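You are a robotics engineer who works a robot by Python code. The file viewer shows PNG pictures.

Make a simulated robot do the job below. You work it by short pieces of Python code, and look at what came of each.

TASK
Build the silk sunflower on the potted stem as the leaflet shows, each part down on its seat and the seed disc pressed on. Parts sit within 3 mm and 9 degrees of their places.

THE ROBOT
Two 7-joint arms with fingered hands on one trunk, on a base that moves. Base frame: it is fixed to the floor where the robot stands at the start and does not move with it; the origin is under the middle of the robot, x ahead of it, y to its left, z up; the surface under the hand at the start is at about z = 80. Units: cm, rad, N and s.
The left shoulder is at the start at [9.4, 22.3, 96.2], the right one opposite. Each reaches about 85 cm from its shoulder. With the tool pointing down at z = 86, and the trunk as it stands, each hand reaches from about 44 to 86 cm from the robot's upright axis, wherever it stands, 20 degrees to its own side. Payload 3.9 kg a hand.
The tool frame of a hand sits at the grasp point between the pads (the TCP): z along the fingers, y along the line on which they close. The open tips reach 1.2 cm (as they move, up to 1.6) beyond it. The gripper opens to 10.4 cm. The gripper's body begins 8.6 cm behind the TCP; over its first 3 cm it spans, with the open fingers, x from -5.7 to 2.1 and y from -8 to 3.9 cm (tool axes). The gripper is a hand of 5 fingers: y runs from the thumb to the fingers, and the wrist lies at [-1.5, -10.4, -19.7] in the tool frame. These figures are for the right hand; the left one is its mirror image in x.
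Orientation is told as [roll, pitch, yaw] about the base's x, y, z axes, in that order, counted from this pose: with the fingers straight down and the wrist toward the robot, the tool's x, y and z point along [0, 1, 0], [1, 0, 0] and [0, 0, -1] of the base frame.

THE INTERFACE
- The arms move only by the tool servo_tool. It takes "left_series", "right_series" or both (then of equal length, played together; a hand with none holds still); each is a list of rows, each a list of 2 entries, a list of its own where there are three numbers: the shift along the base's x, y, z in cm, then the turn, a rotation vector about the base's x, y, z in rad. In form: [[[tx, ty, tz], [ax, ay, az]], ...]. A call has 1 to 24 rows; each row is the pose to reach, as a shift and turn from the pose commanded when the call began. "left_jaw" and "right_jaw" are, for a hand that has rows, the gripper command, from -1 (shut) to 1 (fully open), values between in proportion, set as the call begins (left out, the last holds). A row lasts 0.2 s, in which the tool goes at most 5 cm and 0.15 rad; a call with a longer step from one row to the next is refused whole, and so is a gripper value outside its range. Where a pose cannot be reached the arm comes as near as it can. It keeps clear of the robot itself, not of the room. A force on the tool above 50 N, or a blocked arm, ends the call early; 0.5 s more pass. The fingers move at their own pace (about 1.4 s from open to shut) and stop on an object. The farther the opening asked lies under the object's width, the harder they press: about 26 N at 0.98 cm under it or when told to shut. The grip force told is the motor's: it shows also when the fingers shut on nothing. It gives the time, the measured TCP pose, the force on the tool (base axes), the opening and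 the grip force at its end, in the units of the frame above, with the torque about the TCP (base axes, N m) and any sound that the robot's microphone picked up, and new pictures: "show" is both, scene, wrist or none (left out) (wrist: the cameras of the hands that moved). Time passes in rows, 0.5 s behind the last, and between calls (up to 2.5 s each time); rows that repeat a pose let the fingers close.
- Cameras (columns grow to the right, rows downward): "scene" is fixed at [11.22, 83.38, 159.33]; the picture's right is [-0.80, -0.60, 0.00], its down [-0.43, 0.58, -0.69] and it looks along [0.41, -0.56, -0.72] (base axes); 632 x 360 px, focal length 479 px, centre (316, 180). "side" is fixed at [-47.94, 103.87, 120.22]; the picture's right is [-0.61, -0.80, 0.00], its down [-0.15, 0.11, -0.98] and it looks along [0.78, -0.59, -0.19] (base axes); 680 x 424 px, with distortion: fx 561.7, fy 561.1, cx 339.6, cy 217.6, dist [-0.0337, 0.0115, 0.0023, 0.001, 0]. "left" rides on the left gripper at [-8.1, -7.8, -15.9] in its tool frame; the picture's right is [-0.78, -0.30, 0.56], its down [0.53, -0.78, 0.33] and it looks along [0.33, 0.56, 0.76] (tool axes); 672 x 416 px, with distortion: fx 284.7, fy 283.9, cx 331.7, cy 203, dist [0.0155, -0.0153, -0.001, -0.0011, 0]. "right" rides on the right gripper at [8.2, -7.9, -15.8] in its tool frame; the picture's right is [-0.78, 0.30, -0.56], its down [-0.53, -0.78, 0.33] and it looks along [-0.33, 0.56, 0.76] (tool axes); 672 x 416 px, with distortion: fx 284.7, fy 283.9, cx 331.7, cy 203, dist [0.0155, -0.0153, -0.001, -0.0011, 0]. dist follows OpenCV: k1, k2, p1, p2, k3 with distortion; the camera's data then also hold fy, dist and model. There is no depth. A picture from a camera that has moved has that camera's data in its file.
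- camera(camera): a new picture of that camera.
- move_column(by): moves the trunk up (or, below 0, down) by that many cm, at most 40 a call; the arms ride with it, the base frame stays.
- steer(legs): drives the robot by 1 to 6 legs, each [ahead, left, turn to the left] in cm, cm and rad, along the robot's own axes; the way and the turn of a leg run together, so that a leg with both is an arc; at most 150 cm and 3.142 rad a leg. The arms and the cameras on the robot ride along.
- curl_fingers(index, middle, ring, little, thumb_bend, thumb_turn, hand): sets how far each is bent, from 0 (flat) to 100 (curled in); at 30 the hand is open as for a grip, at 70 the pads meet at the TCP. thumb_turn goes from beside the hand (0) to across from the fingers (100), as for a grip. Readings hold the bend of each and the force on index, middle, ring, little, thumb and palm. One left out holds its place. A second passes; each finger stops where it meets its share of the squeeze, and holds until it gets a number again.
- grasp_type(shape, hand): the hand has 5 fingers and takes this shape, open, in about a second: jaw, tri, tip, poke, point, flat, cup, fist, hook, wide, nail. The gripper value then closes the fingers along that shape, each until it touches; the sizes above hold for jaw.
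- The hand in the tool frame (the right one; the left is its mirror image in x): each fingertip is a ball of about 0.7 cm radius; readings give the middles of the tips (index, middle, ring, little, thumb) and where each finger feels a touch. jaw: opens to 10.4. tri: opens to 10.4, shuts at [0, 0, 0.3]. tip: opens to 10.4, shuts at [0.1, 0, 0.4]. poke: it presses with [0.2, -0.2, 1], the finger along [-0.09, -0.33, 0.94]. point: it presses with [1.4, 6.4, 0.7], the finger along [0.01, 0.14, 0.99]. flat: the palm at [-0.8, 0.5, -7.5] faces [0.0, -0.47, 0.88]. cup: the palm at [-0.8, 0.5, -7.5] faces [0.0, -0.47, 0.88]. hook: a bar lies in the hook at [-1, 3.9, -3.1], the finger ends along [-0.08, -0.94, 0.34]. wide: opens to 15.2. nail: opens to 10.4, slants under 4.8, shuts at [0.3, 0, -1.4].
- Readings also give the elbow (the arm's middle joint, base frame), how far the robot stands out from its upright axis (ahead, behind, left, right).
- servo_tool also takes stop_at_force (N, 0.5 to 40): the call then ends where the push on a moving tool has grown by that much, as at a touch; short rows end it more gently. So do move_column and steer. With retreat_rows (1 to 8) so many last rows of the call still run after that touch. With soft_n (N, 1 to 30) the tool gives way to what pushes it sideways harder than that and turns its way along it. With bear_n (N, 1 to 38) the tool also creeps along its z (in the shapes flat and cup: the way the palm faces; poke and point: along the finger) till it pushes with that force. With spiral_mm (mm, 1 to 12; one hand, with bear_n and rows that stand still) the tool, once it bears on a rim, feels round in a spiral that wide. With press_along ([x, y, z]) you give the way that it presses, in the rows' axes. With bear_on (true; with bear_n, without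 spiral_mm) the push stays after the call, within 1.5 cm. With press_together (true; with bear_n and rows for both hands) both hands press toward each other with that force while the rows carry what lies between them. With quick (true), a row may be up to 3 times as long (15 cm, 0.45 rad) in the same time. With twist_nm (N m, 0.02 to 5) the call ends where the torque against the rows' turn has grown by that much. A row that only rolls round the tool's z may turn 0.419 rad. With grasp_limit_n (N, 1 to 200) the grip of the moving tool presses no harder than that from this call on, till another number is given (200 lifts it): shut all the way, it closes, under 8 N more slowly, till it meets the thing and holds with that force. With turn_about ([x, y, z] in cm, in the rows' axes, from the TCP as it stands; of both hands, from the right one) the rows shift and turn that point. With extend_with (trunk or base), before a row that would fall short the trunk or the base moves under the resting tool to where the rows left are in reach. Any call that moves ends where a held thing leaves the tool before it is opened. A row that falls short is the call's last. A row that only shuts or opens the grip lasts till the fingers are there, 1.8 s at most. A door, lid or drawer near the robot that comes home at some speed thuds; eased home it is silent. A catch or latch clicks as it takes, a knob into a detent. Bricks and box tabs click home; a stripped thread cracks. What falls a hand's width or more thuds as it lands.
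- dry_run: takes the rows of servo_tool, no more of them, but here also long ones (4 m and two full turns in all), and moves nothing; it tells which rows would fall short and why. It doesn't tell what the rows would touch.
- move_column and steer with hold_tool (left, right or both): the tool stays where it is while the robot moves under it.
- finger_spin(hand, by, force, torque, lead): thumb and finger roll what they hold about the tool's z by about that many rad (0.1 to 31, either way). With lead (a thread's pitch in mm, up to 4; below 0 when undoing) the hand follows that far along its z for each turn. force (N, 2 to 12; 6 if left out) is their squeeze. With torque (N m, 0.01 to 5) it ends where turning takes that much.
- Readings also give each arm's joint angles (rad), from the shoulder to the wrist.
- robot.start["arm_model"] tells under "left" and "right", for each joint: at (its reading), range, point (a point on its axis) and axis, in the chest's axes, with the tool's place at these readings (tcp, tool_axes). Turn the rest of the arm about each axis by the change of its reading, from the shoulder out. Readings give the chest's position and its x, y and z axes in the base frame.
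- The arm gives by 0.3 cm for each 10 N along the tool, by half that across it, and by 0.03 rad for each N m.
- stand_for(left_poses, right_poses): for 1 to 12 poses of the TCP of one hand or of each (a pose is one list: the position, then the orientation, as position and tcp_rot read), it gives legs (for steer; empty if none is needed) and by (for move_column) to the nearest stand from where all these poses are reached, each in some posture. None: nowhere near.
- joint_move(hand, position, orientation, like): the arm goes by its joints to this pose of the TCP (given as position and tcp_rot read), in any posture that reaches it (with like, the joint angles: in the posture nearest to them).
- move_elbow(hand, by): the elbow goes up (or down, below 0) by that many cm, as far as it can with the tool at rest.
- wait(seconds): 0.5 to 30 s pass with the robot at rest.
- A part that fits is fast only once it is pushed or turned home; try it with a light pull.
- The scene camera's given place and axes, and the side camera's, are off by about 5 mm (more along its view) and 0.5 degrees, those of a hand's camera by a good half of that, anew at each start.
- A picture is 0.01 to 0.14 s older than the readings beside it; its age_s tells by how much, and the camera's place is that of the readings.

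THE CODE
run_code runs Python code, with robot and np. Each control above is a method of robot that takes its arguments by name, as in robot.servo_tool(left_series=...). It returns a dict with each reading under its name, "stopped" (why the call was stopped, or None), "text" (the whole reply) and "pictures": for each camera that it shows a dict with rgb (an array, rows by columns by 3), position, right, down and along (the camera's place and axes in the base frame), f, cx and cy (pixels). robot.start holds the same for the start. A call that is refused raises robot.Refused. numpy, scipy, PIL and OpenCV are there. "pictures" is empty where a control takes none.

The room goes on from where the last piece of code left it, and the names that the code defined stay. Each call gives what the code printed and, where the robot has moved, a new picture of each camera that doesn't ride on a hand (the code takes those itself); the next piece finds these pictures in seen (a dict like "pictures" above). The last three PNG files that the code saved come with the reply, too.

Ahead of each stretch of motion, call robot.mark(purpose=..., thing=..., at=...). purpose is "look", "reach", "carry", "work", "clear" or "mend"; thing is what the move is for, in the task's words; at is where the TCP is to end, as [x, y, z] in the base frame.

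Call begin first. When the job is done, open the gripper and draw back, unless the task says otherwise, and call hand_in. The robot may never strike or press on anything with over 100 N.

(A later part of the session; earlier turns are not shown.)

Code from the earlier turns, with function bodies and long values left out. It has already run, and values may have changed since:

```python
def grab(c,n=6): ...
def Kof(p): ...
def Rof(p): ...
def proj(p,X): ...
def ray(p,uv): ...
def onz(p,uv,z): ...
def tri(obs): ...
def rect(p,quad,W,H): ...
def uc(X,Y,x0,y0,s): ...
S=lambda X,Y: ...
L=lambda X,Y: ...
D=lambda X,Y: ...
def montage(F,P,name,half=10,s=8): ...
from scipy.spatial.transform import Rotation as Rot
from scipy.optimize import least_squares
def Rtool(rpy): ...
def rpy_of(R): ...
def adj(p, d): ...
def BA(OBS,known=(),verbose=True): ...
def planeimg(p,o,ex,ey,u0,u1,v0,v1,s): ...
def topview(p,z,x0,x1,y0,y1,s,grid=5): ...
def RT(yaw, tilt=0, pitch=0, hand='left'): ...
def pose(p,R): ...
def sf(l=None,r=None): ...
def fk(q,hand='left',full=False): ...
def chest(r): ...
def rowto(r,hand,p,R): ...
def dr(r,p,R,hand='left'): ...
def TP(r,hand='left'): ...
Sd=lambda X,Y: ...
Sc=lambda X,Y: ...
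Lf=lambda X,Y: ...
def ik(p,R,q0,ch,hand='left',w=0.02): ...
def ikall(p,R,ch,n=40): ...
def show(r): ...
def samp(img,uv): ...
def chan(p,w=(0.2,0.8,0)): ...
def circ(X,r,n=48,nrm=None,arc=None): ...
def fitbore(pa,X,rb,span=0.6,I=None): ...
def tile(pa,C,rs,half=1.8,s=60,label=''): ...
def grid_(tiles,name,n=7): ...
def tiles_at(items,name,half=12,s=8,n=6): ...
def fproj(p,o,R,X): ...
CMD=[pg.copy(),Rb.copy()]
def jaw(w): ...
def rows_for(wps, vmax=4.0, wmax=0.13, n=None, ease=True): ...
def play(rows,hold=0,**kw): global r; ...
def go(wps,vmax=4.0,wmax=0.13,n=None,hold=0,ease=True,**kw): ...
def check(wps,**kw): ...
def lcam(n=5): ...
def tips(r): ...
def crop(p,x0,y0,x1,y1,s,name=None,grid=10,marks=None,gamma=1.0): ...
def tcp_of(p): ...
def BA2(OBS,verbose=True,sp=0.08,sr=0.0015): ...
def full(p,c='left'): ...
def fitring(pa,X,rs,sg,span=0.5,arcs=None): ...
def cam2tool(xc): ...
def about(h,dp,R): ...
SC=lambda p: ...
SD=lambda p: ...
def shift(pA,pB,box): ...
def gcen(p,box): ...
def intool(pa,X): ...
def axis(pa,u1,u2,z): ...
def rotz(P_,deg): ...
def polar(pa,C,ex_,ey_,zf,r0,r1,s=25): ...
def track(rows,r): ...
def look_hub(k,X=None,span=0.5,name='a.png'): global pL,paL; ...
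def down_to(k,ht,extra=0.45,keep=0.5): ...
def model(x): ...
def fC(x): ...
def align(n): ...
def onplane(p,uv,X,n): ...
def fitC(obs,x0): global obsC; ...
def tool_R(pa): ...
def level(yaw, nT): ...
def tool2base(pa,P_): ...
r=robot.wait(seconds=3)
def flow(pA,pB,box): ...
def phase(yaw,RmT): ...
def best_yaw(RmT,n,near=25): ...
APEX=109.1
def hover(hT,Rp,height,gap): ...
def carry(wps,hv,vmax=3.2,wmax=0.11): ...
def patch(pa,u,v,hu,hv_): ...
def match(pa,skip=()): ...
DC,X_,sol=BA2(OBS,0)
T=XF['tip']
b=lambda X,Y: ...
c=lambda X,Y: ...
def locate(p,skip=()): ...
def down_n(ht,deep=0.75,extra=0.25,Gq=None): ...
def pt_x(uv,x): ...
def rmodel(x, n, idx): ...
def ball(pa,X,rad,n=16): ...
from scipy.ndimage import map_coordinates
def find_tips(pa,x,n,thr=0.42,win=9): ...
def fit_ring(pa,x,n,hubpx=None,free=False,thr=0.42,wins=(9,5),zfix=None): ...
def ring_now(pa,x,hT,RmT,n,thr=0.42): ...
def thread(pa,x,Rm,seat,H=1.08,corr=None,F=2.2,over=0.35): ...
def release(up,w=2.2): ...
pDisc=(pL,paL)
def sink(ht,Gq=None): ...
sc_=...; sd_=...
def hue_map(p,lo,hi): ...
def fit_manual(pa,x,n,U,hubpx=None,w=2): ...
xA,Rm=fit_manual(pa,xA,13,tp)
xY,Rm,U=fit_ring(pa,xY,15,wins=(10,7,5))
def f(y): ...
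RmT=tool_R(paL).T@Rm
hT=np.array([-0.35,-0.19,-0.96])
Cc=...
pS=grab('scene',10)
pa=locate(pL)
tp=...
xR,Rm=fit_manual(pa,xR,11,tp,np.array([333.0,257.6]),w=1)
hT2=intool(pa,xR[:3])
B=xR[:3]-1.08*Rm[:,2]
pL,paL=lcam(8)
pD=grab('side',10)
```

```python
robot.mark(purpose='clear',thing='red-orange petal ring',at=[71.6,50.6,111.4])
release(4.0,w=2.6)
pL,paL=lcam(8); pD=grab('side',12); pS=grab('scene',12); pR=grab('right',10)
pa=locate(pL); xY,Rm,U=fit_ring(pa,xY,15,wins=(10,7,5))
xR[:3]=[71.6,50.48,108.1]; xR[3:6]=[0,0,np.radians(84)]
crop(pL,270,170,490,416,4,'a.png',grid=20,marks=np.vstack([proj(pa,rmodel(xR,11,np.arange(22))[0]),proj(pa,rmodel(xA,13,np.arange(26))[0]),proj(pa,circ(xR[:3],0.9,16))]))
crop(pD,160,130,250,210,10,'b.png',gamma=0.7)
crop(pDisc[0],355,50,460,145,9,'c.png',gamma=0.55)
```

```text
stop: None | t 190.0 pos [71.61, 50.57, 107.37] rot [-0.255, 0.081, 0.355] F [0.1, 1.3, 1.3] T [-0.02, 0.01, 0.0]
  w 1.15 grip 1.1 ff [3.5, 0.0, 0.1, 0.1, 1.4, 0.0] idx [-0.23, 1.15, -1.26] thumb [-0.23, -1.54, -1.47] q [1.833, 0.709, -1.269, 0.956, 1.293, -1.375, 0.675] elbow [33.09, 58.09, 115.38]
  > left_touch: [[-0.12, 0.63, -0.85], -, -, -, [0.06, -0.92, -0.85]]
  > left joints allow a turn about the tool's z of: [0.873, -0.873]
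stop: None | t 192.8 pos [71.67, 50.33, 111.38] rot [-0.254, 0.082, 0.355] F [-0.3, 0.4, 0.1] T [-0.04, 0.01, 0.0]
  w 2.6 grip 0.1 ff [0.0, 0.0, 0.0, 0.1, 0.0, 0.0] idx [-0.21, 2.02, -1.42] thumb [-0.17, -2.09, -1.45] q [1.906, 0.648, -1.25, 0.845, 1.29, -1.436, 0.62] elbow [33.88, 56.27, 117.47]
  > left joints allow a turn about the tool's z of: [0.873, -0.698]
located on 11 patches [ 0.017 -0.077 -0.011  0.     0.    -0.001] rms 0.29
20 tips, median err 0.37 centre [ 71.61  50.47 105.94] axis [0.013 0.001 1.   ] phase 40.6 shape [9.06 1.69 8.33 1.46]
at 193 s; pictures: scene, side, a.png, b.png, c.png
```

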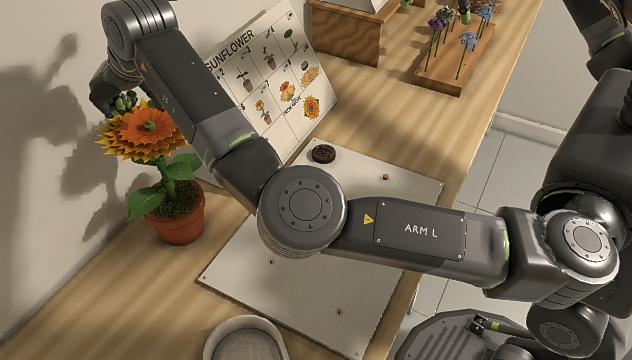

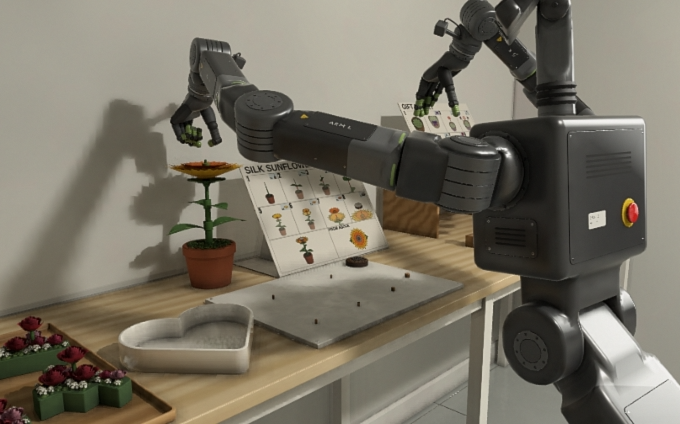

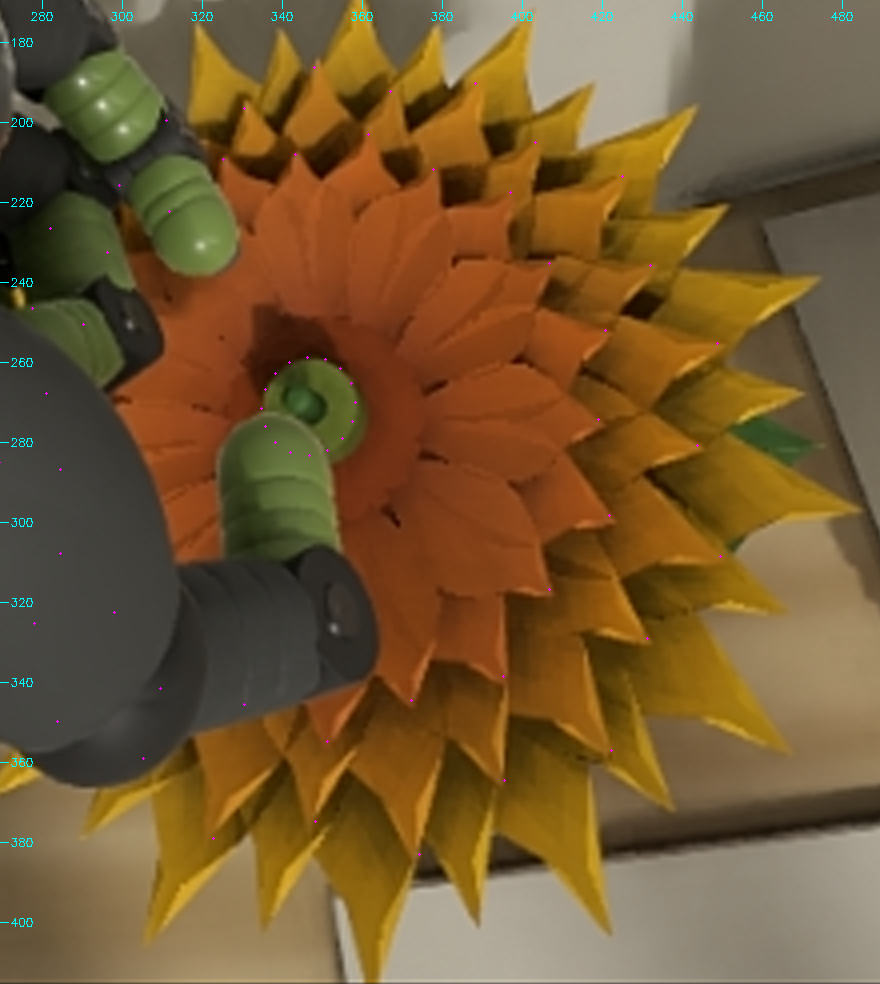

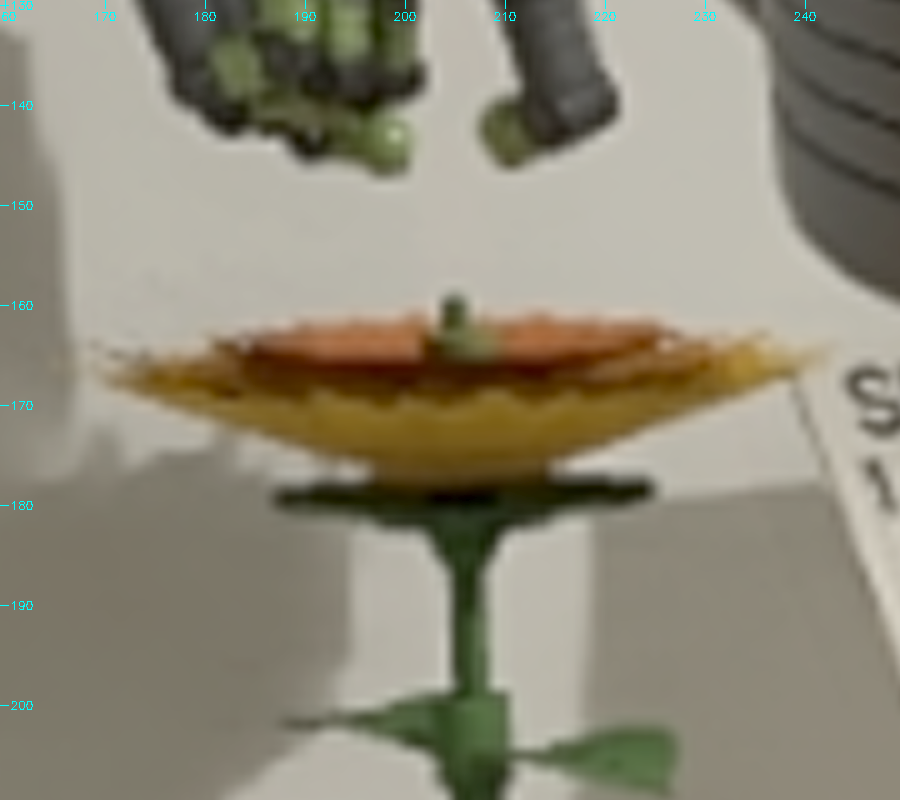

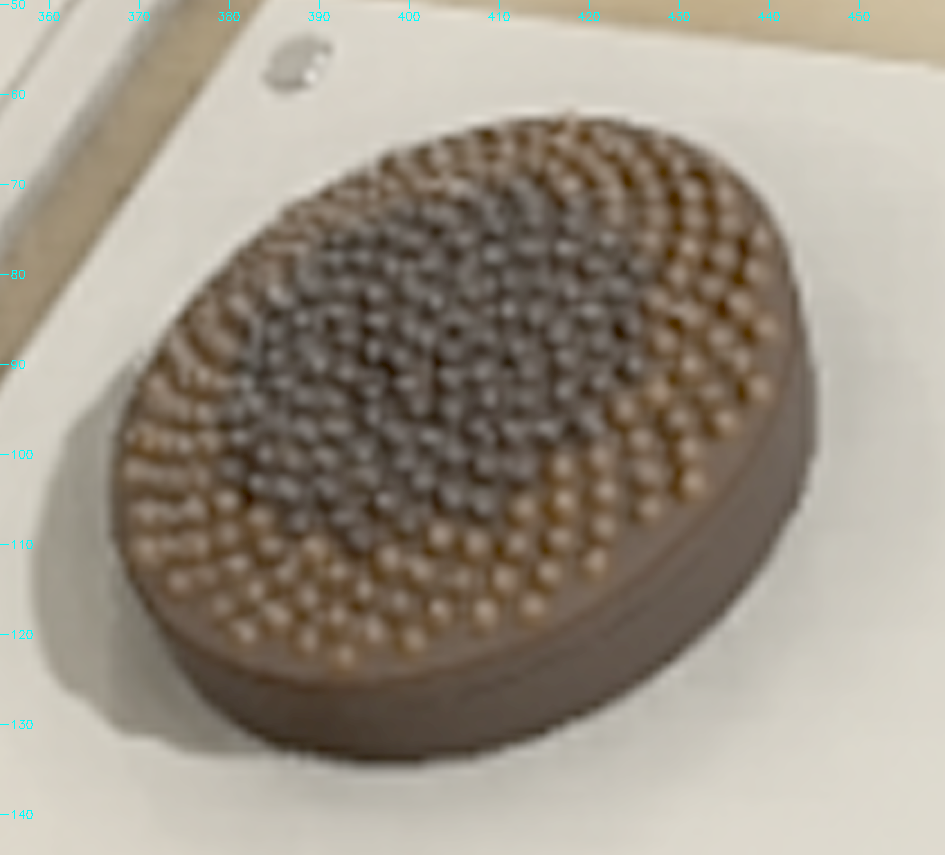

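```python
bot=np.array([(180,680),(230,730),(300,758),(390,766),(500,752),(600,715),(700,645),(770,560),(810,480)],float)/9+[355,50]-0.5
top=np.array([(115,540),(150,610),(220,665),(310,686),(420,675),(530,635),(640,560),(730,470),(785,380),(780,210),(700,140),(580,117),(450,135),(330,190),(220,280),(140,385),(112,490)],float)/9+[355,50]-0.5
def cdist(pa,P_,uv):
    Q=proj(pa,P_); return np.array([np.min(np.linalg.norm(Q-u,axis=1)) for u in uv])
def fD(x): return np.r_[cdist(pDisc[1],circ(np.r_[x[:2],80.85],x[2],1500),bot),cdist(pDisc[1],circ(np.r_[x[:2],80.85+x[3]],x[2],1500),top)]
s=least_squares(fD,[60.25,15.45,2.8,1.2],diff_step=1e-3); xD=s.x; print(xD.round(2),np.abs(s.fun).mean().round(2))
def dmarks(pa,c,R_=None,n=24):
    nn=None if R_ is None else R_; ax=np.array([0,0,1.]) if nn is None else nn
    return np.vstack([proj(pa,circ(c,xD[2],n,nn)),proj(pa,circ(c+xD[3]*ax,xD[2],n,nn))])
cD=np.r_[xD[:2],80.85]
crop(pS,303,137,343,172,22,'a.png',gamma=0.6,marks=dmarks(SC(pS),cD))
crop(pD,338,248,376,275,24,'b.png',gamma=0.6,marks=dmarks(SD(pD),cD))
paR=adj(pR,DC['right']); u=proj(paR,cD)[0].astype(int); print(u)
crop(pR,u[0]-30,u[1]-30,u[0]+30,u[1]+30,14,'c.png',gamma=0.6,marks=dmarks(paR,cD))
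```

```text
[60.28 15.39  2.83  1.28] 0.49
[203 193]
at 193 s; pictures: a.png, b.png, c.png
```

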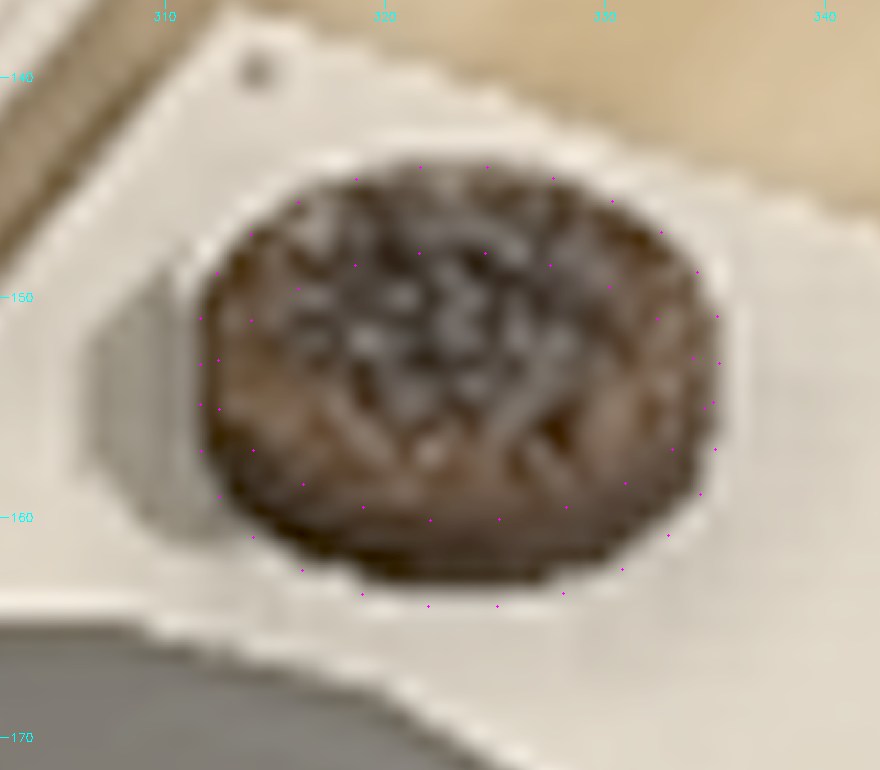

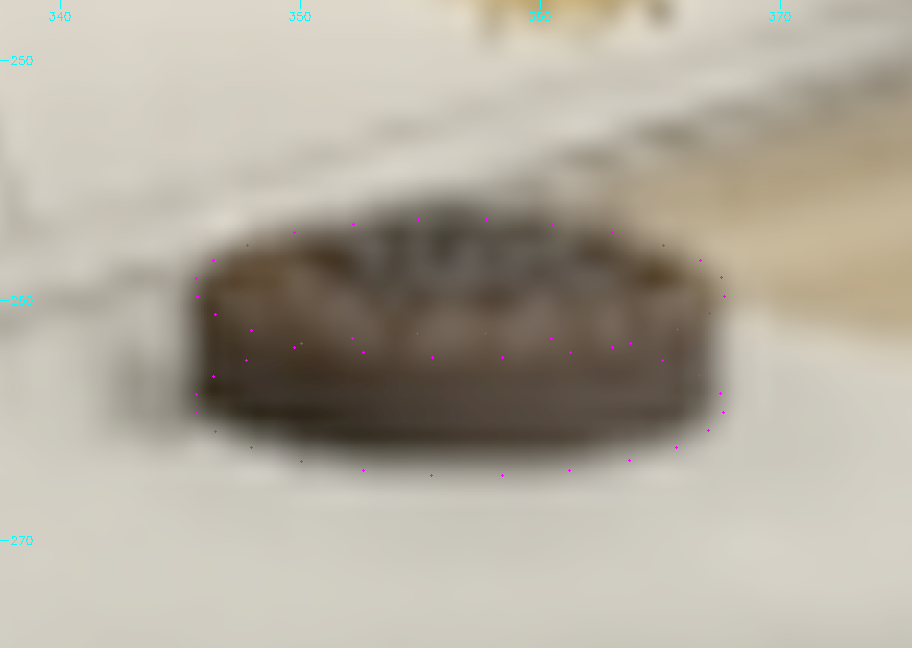

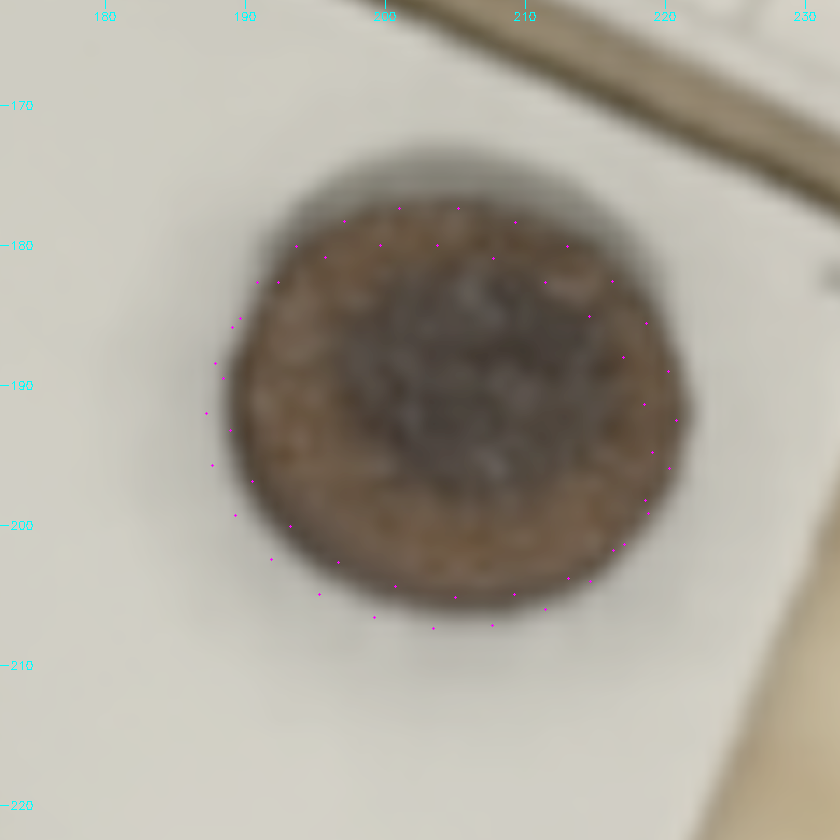

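```python
cD=np.array([60.3,15.42,81.05])
for yw_ in (-20,-10,0):
    print(yw_,[dr(r,np.array([60.3,15.4,z]),RT(yw_,0,0)) for z in (82.4,90)])
for yw_ in (15,20,25,30):
    print(yw_,[dr(r,np.array([71.6,50.5,z]),RT(yw_,tl,0))[:22] for z,tl in ((109.5,0),(113.5,0),(113.5,3))])
robot.mark(purpose='reach',thing='seed disc',at=[60.3,15.4,82.5])
r=robot.grasp_type(shape='tri',hand='left'); show(r); print(r['left_fingertips'],r['left_bend'])
```

```text
-20 ['OK', 'OK']
-10 ['OK', 'OK']
0 ['OK', 'OK']
15 ['OK', 'OK', 'OK']
20 ['OK', 'OK', 'OK']
25 ['OK', 'OK', 'OK']
30 ['OK', 'OK', 'OK']
stop: None | t 193.7 pos [71.57, 50.42, 111.31] rot [-0.254, 0.081, 0.356] F [0.2, 0.5, 0.4] T [-0.03, -0.01, 0.02]
  w 9.53 grip 0.1 ff [0.0, 0.1, 0.1, 0.0, 0.1, 0.0] idx [-0.79, 5.84, 0.28] thumb [-0.06, -5.76, 0.26] q [1.906, 0.651, -1.25, 0.852, 1.29, -1.438, 0.623] elbow [33.78, 56.32, 117.68]
[[-0.79, 5.84, 0.28], [0.89, 5.42, 0.38], [2.5, -0.7, -5.6], [3.69, -0.89, -6.19], [-0.06, -5.76, 0.26]] [31.0, 34.0, 95.0, 96.0, 34.0, 98.0]
at 194 s; pictures: scene, side
```

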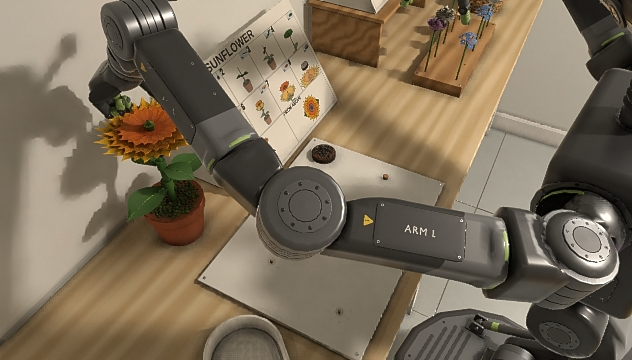

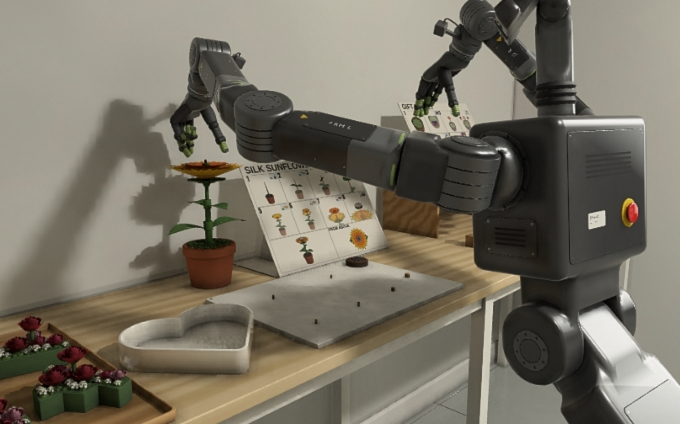

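```python
Rd=RT(-8,0,0); hd=np.array([60.3,15.42,84.6])-Rd@np.array([0.1,0,0])
wps=[(np.array([68,48.6,113]),RT(18,12,4)),(np.array([59,41,111]),RT(10,8,2)),(np.array([56.5,29,101]),RT(0,4,1)),(hd+[-0.8,2.0,7],RT(-7,0.5,0)),(hd+[0,0,2.6],Rd)]
rows=rows_for(wps,3.8,0.11); rv=rows[-1][1]
for dz in (1.8,1.0,0.4,0.0): rows.append([list(map(float,hd+[0,0,dz]-CMD[0])),rv])
t=robot.dry_run(left_series=rows)['text'].split('\n')[0]; print(len(rows),t)
if 'every row' in t:
    play(rows,left_jaw=jaw(7.2),grasp_limit_n=7)
    print(r['left_fingertips'],r['left_bend'])
    pL,paL=lcam(8); pD=grab('side',10)
    p_,R_=TP(r); P_=p_+np.array(r['left_fingertips'])@R_.T
    crop(pL,250,150,470,400,4,'a.png',grid=20,gamma=0.6,marks=np.vstack([dmarks(paL,cD),proj(paL,P_)]))
    crop(pD,325,220,390,280,14,'b.png',gamma=0.6)
```

```text
20 every row is in reach
stop: None | t 198.8 pos [60.36, 15.43, 84.69] rot [-0.006, -0.002, -0.137] F [0.4, -0.7, -0.3] T [0.02, -0.01, -0.01]
  w 7.25 grip 0.0 ff [0.0, 0.0, 0.0, 0.0, 0.0, 0.0] idx [-0.69, 4.26, 0.36] thumb [-0.01, -4.33, 0.3] q [1.515, 0.319, -1.56, 1.574, 0.82, -1.271, 1.229] elbow [38.6, 46.35, 106.05]
  > left joints allow a turn about the tool's z of: [2.094, -1.745]
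[[-0.69, 4.26, 0.36], [0.86, 4.31, 0.47], [2.51, -0.69, -5.54], [3.56, -0.8, -6.27], [-0.01, -4.33, 0.3]] [43.0, 43.0, 95.0, 96.0, 42.0, 99.0]
at 199 s; pictures: scene, side, a.png, b.png
```

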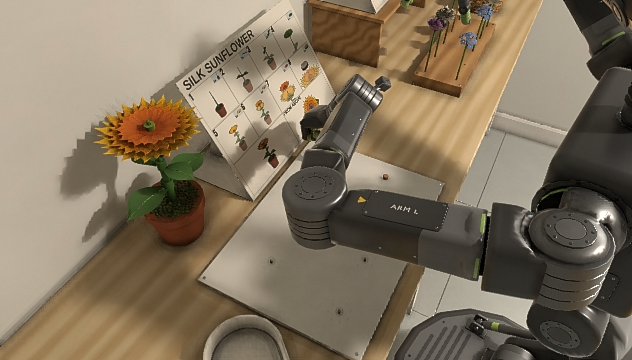

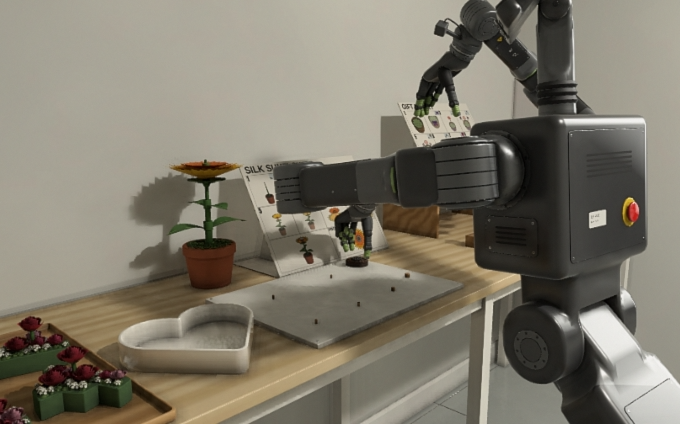

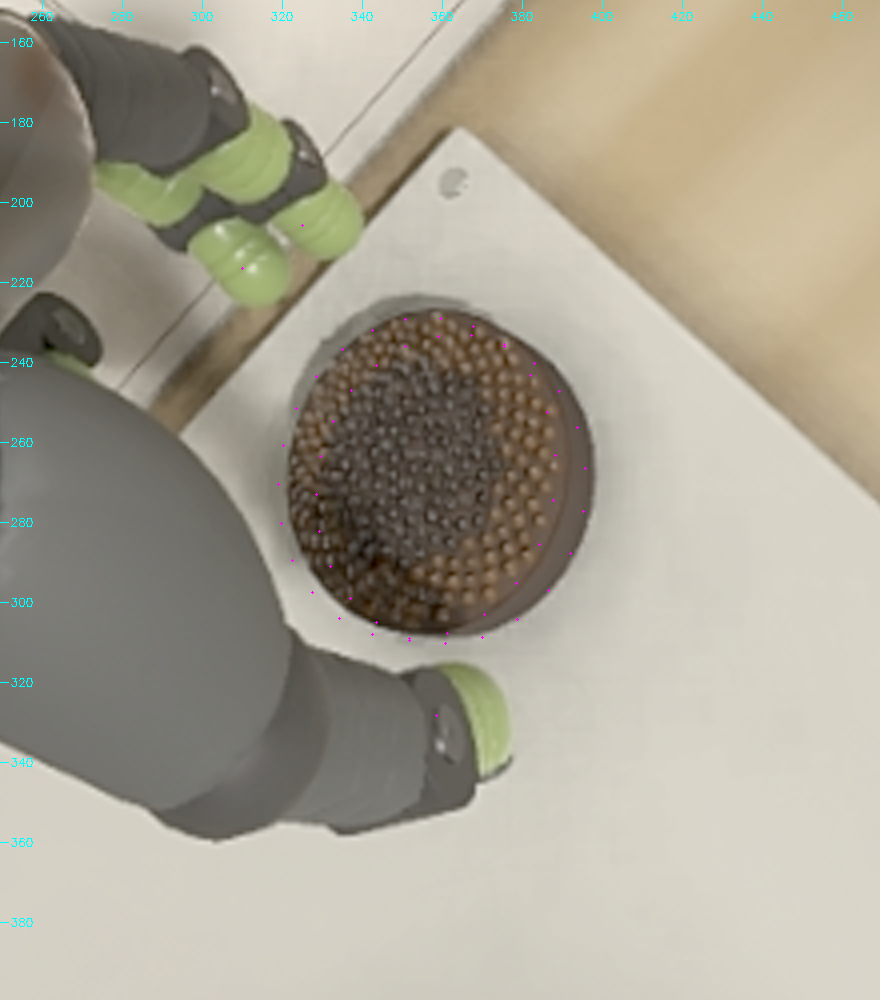

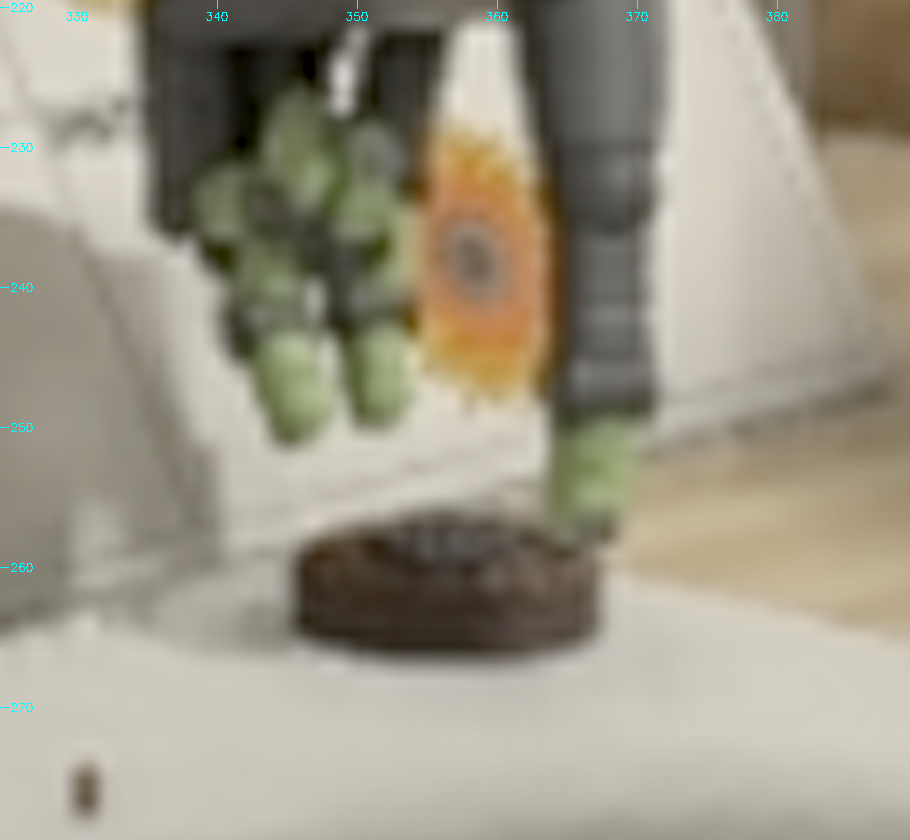

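```python
from scipy.spatial import ConvexHull
def sil(pa,c,ax,rad,h,n=180):
    Q=np.vstack([proj(pa,circ(c,rad,n,ax)),proj(pa,circ(c+h*ax,rad,n,ax))]); return Q[ConvexHull(Q).vertices]
def support(Q,dirs): return (Q@dirs.T).max(0)
def edge_pts(p,Q,n=72,win=5,sign=1,I=None):
    I=np.log(p['f32'].mean(2)+5) if I is None else I
    c=Q.mean(0); out=[]; Qc=np.vstack([Q,Q[:1]]); L=np.r_[0,np.cumsum(np.linalg.norm(np.diff(Qc,axis=0),axis=1))]
    for s_ in np.linspace(0,L[-1],n,endpoint=False):
        f_=lambda v:np.array([np.interp(v%L[-1],L,Qc[:,0]),np.interp(v%L[-1],L,Qc[:,1])])
        q=f_(s_); t=f_(s_+2)-f_(s_-2); t/=np.linalg.norm(t); nr=np.array([t[1],-t[0]]); nr*=np.sign(nr@(q-c))
        d=np.arange(-win,win+.01,0.1); P_=q+d[:,None,None]*nr+np.array([-1,0,1.])[None,:,None]*t
        v=map_coordinates(np.exp(I),[P_[...,1],P_[...,0]],order=1).mean(1); g=sign*(v[10:]-v[:-10]); k=int(np.argmax(g))
        if 0<k<len(g)-1 and g[k]>8: out.append(np.r_[q+d[k+5]*nr,nr,g[k]])
    return np.array(out)
up=np.array([0,0,1.])
E=[edge_pts(p,sil(pa_,cD,up,2.8,1.1)) for p,pa_ in (pDisc,(pL,paL))]
def f(x):
    e=[]
    for k,(pa_,Ek) in enumerate(zip((pDisc[1],paL),E)):
        c=np.r_[x[:2],x[2]]+(x[5:8] if k==0 else 0); Q=sil(pa_,c,up,x[3],x[4])
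        e.append(support(Q,Ek[:,2:4])-(Ek[:,:2]*Ek[:,2:4]).sum(1))
    return np.r_[np.concatenate(e),x[5:8]/0.05]
s=least_squares(f,[60.3,15.42,81.05,2.8,1.1,0,0,0],loss='soft_l1',f_scale=0.3); print(s.x.round(2),np.median(np.abs(s.fun)).round(2))
cD=s.x[:3].copy(); rD,hD=s.x[3:5]; xD=np.r_[cD[:2],rD,hD]
print('disc bottom centre in tool',intool(paL,cD).round(2),'cam tcp',tcp_of(pL)[0].round(2),'cmd',CMD[0].round(2))
crop(pL,305,210,415,325,8,'a.png',gamma=0.6,marks=np.vstack([dmarks(paL,cD,n=48)]))
```

```text
[60.44 15.3  80.83  2.89  1.17 -0.   -0.   -0.07] 0.1
disc bottom centre in tool [0.11 0.17 3.83] cam tcp [60.25 15.24 84.67] cmd [60.29 15.32 84.6 ]
at 199 s; pictures: a.png
```

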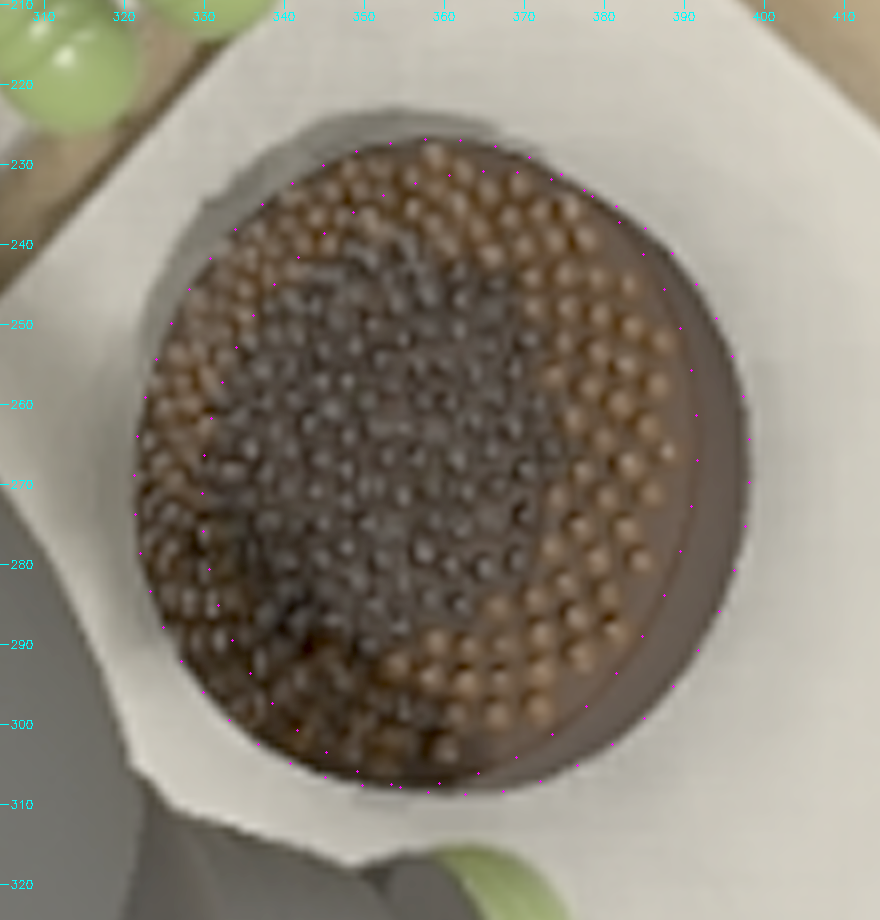

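```python
d=CMD[1]@np.array([0.0,0.12,0])*[1,1,0]
play([[list(map(float,d+[0,0,z])),[0,0,0]] for z in (-0.5,-1.0,-1.5,-1.9,-2.2,-2.4)],stop_at_force=2.0); CMD[1]=Rd
dz=0.1 if r['stopped'] else 0.0
pL,paL=lcam(4); print('cam tcp',tcp_of(pL)[0].round(2))
play([[[0,0,dz],[0,0,0]]]*4,left_jaw=-1,grasp_limit_n=7)
print(r['left_fingertips'],r['left_bend'])
pL,paL=lcam(8); pD=grab('side',10); print('cam tcp',tcp_of(pL)[0].round(2),intool(paL,cD).round(2))
crop(pL,250,150,470,400,4,'a.png',grid=20,gamma=0.6,marks=np.vstack([dmarks(paL,cD)]))
crop(pD,325,220,390,280,14,'b.png',gamma=0.6)
```

```text
stop: None | t 200.4 pos [60.33, 15.37, 82.36] rot [-0.006, -0.002, -0.137] F [0.2, 0.7, -0.5] T [0.0, -0.01, -0.01]
  w 7.25 grip 0.0 ff [0.0, 0.0, 0.1, 0.1, 0.0, 0.1] idx [-0.69, 4.26, 0.36] thumb [-0.01, -4.33, 0.3] q [1.497, 0.312, -1.599, 1.553, 0.794, -1.227, 1.253] elbow [39.05, 46.24, 105.26]
  > left joints allow a turn about the tool's z of: [2.094, -1.745]
cam tcp [60.46 15.06 82.17]
stop: None | t 202.4 pos [60.33, 15.35, 82.37] rot [-0.006, -0.002, -0.137] F [-0.6, -0.6, -0.3] T [0.0, -0.02, 0.01]
  w 5.06 grip 6.8 ff [3.2, 4.2, 0.1, 0.0, 7.4, 0.0] idx [-0.93, 3.13, 0.38] thumb [-0.03, -3.47, 0.33] q [1.497, 0.311, -1.599, 1.553, 0.794, -1.227, 1.253] elbow [39.05, 46.24, 105.26]
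  > left_touch: [[-0.75, 2.61, 0.31], [0.77, 2.64, 0.39], -, -, [0.04, -2.97, 0.24]]
  > left joints allow a turn about the tool's z of: [2.094, -1.745]
[[-0.93, 3.13, 0.38], [0.89, 3.14, 0.32], [2.48, -0.68, -6.06], [3.64, -0.78, -6.69], [-0.03, -3.47, 0.33]] [52.0, 51.0, 99.0, 100.0, 49.0, 100.0]
cam tcp [60.46 15.04 82.18] [ 0.27 -0.06  1.34]
at 202 s; pictures: scene, side, a.png, b.png
```

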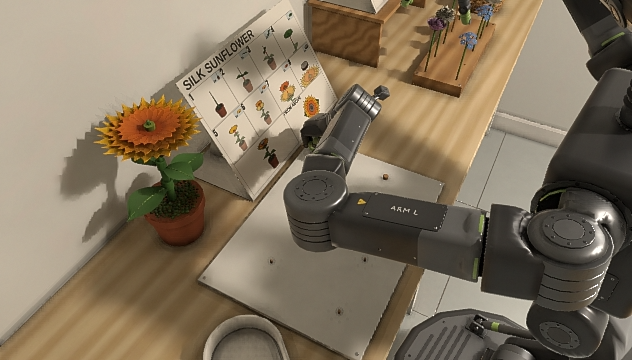

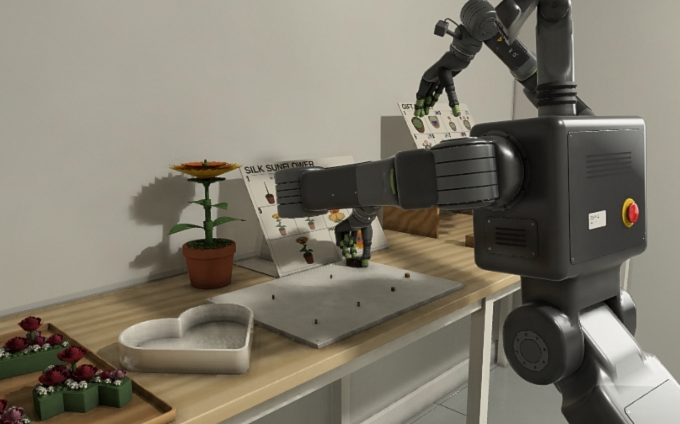

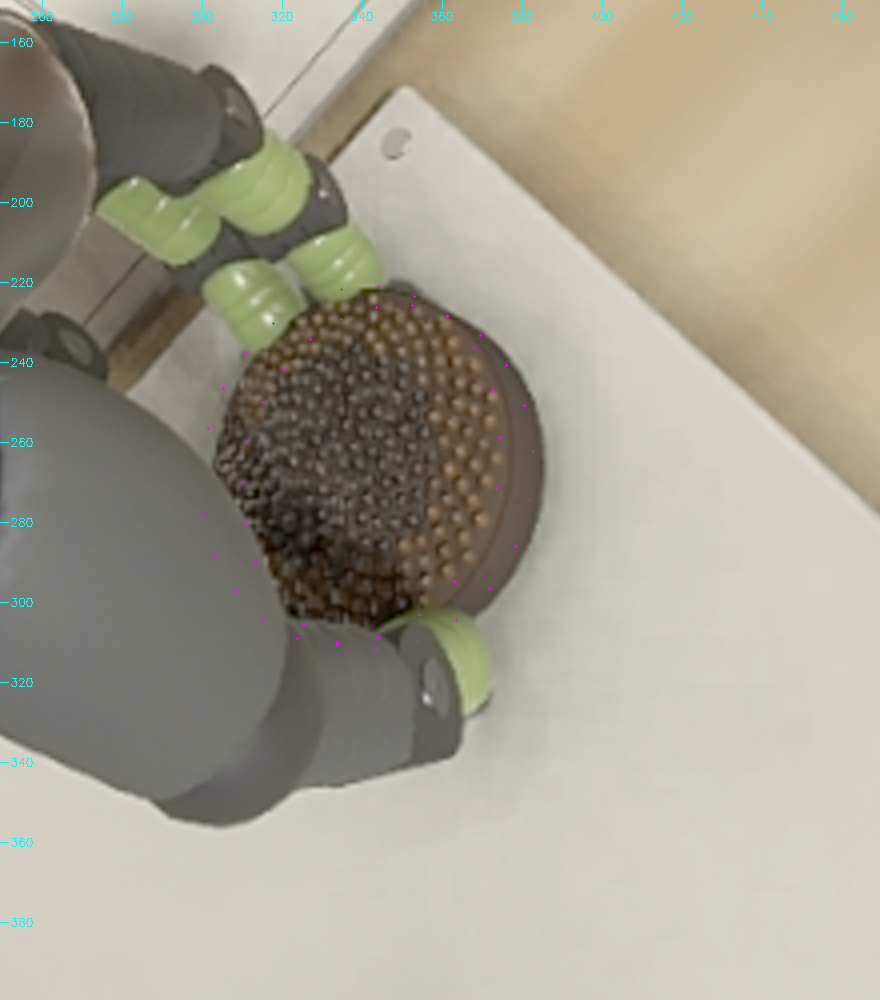

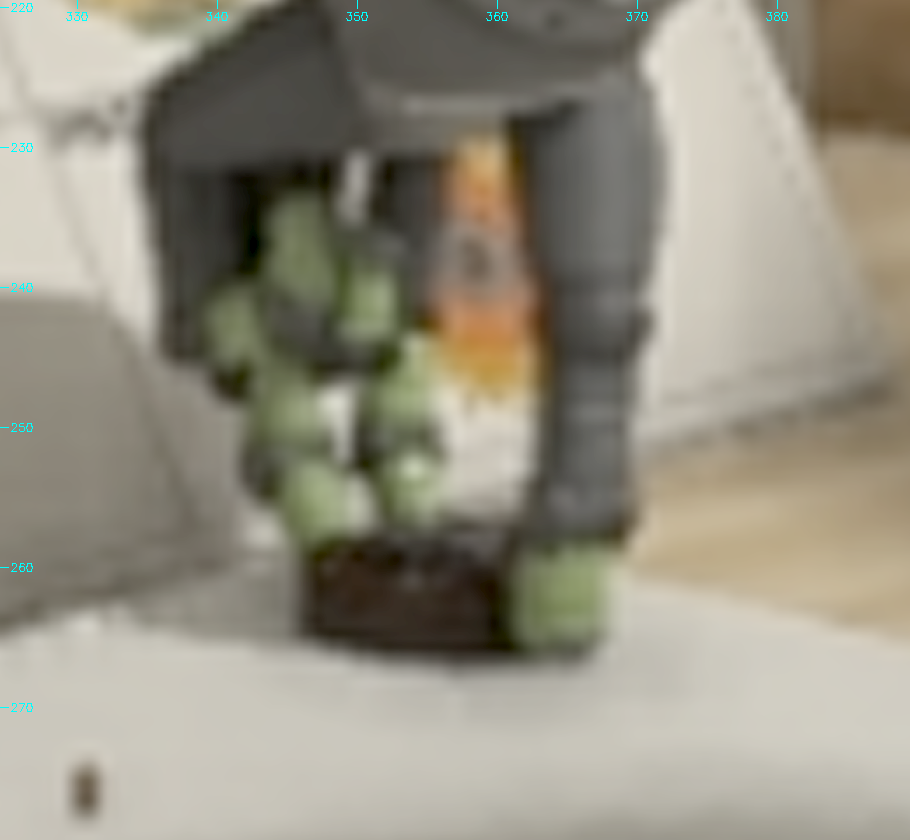

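```python
robot.mark(purpose='carry',thing='seed disc',at=[71.6,50.5,109.5])
play([[[0,0,z],[0,0,0]] for z in (0.15,0.4,0.8,1.4,2.2,3.0)])
print(r['left_fingertips'])
pL,paL=lcam(10); pD=grab('side',10)
def fit_disc(p,pa,cT,nT,win=4,sign=1,keep=None,I=None):
    R=tool_R(pa); c=tool2base(pa,cT); ax=R@nT
    for w in (win,2.5):
        Ek=edge_pts(p,sil(pa,c,ax,rD,hD),90,w,sign,I)
        m=((Ek[:,0]>349)&(Ek[:,1]<297))|((Ek[:,0]<311)&(Ek[:,1]<262)&(Ek[:,1]>243)); Ek=Ek[m]
        def f(x):
            a=np.r_[x[3:5],1.]; a/=np.linalg.norm(a); a0=R@nT
            return np.r_[support(sil(pa,x[:3],a,rD,hD),Ek[:,2:4])-(Ek[:,:2]*Ek[:,2:4]).sum(1),(a-a0)[:2]/0.06,(intool(pa,x[:3])-cT)/0.3]
        s=least_squares(f,np.r_[c,ax[:2]/ax[2]],loss='soft_l1',f_scale=0.3); c=s.x[:3]; ax=np.r_[s.x[3:5],1]; ax/=np.linalg.norm(ax)
    print(len(Ek),'edge pts, med',np.median(np.abs(s.fun[:-5])).round(2),'tool',intool(pa,c).round(2),(R.T@ax).round(3)); return c,ax,Ek
c,ax,Ek=fit_disc(pL,paL,np.array([0.05,-0.08,1.35]),np.array([0,0,-1.]))
crop(pL,290,205,400,320,8,'a.png',gamma=0.6,marks=np.vstack([dmarks(paL,c,ax,n=36),Ek[:,:2]]))
crop(pD,325,220,390,280,14,'b.png',gamma=0.6,marks=dmarks(SD(pD),c,ax))
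```

```text
stop: None | t 204.0 pos [60.5, 15.31, 85.26] rot [-0.006, -0.002, -0.137] F [0.0, 0.4, 0.0] T [0.02, 0.04, -0.01]
  w 4.99 grip 7.5 ff [3.0, 4.2, 0.1, 0.1, 7.1, 0.0] idx [-0.93, 3.13, 0.38] thumb [-0.03, -3.47, 0.33] q [1.536, 0.318, -1.564, 1.573, 0.84, -1.271, 1.227] elbow [38.77, 46.46, 106.17]
  > left_touch: [[-0.83, 2.7, 0.42], [0.8, 2.59, 0.45], -, -, [0.04, -3.04, 0.31]]
  > left joints allow a turn about the tool's z of: [2.094, -1.745]
[[-0.93, 3.13, 0.38], [0.89, 3.14, 0.32], [2.47, -0.49, -6.47], [3.75, -0.58, -7.05], [-0.03, -3.47, 0.33]]
38 edge pts, med 0.12 tool [ 0.11 -0.18  1.45] [ 0.008  0.004 -1.   ]
at 204 s; pictures: scene, side, a.png, b.png
```

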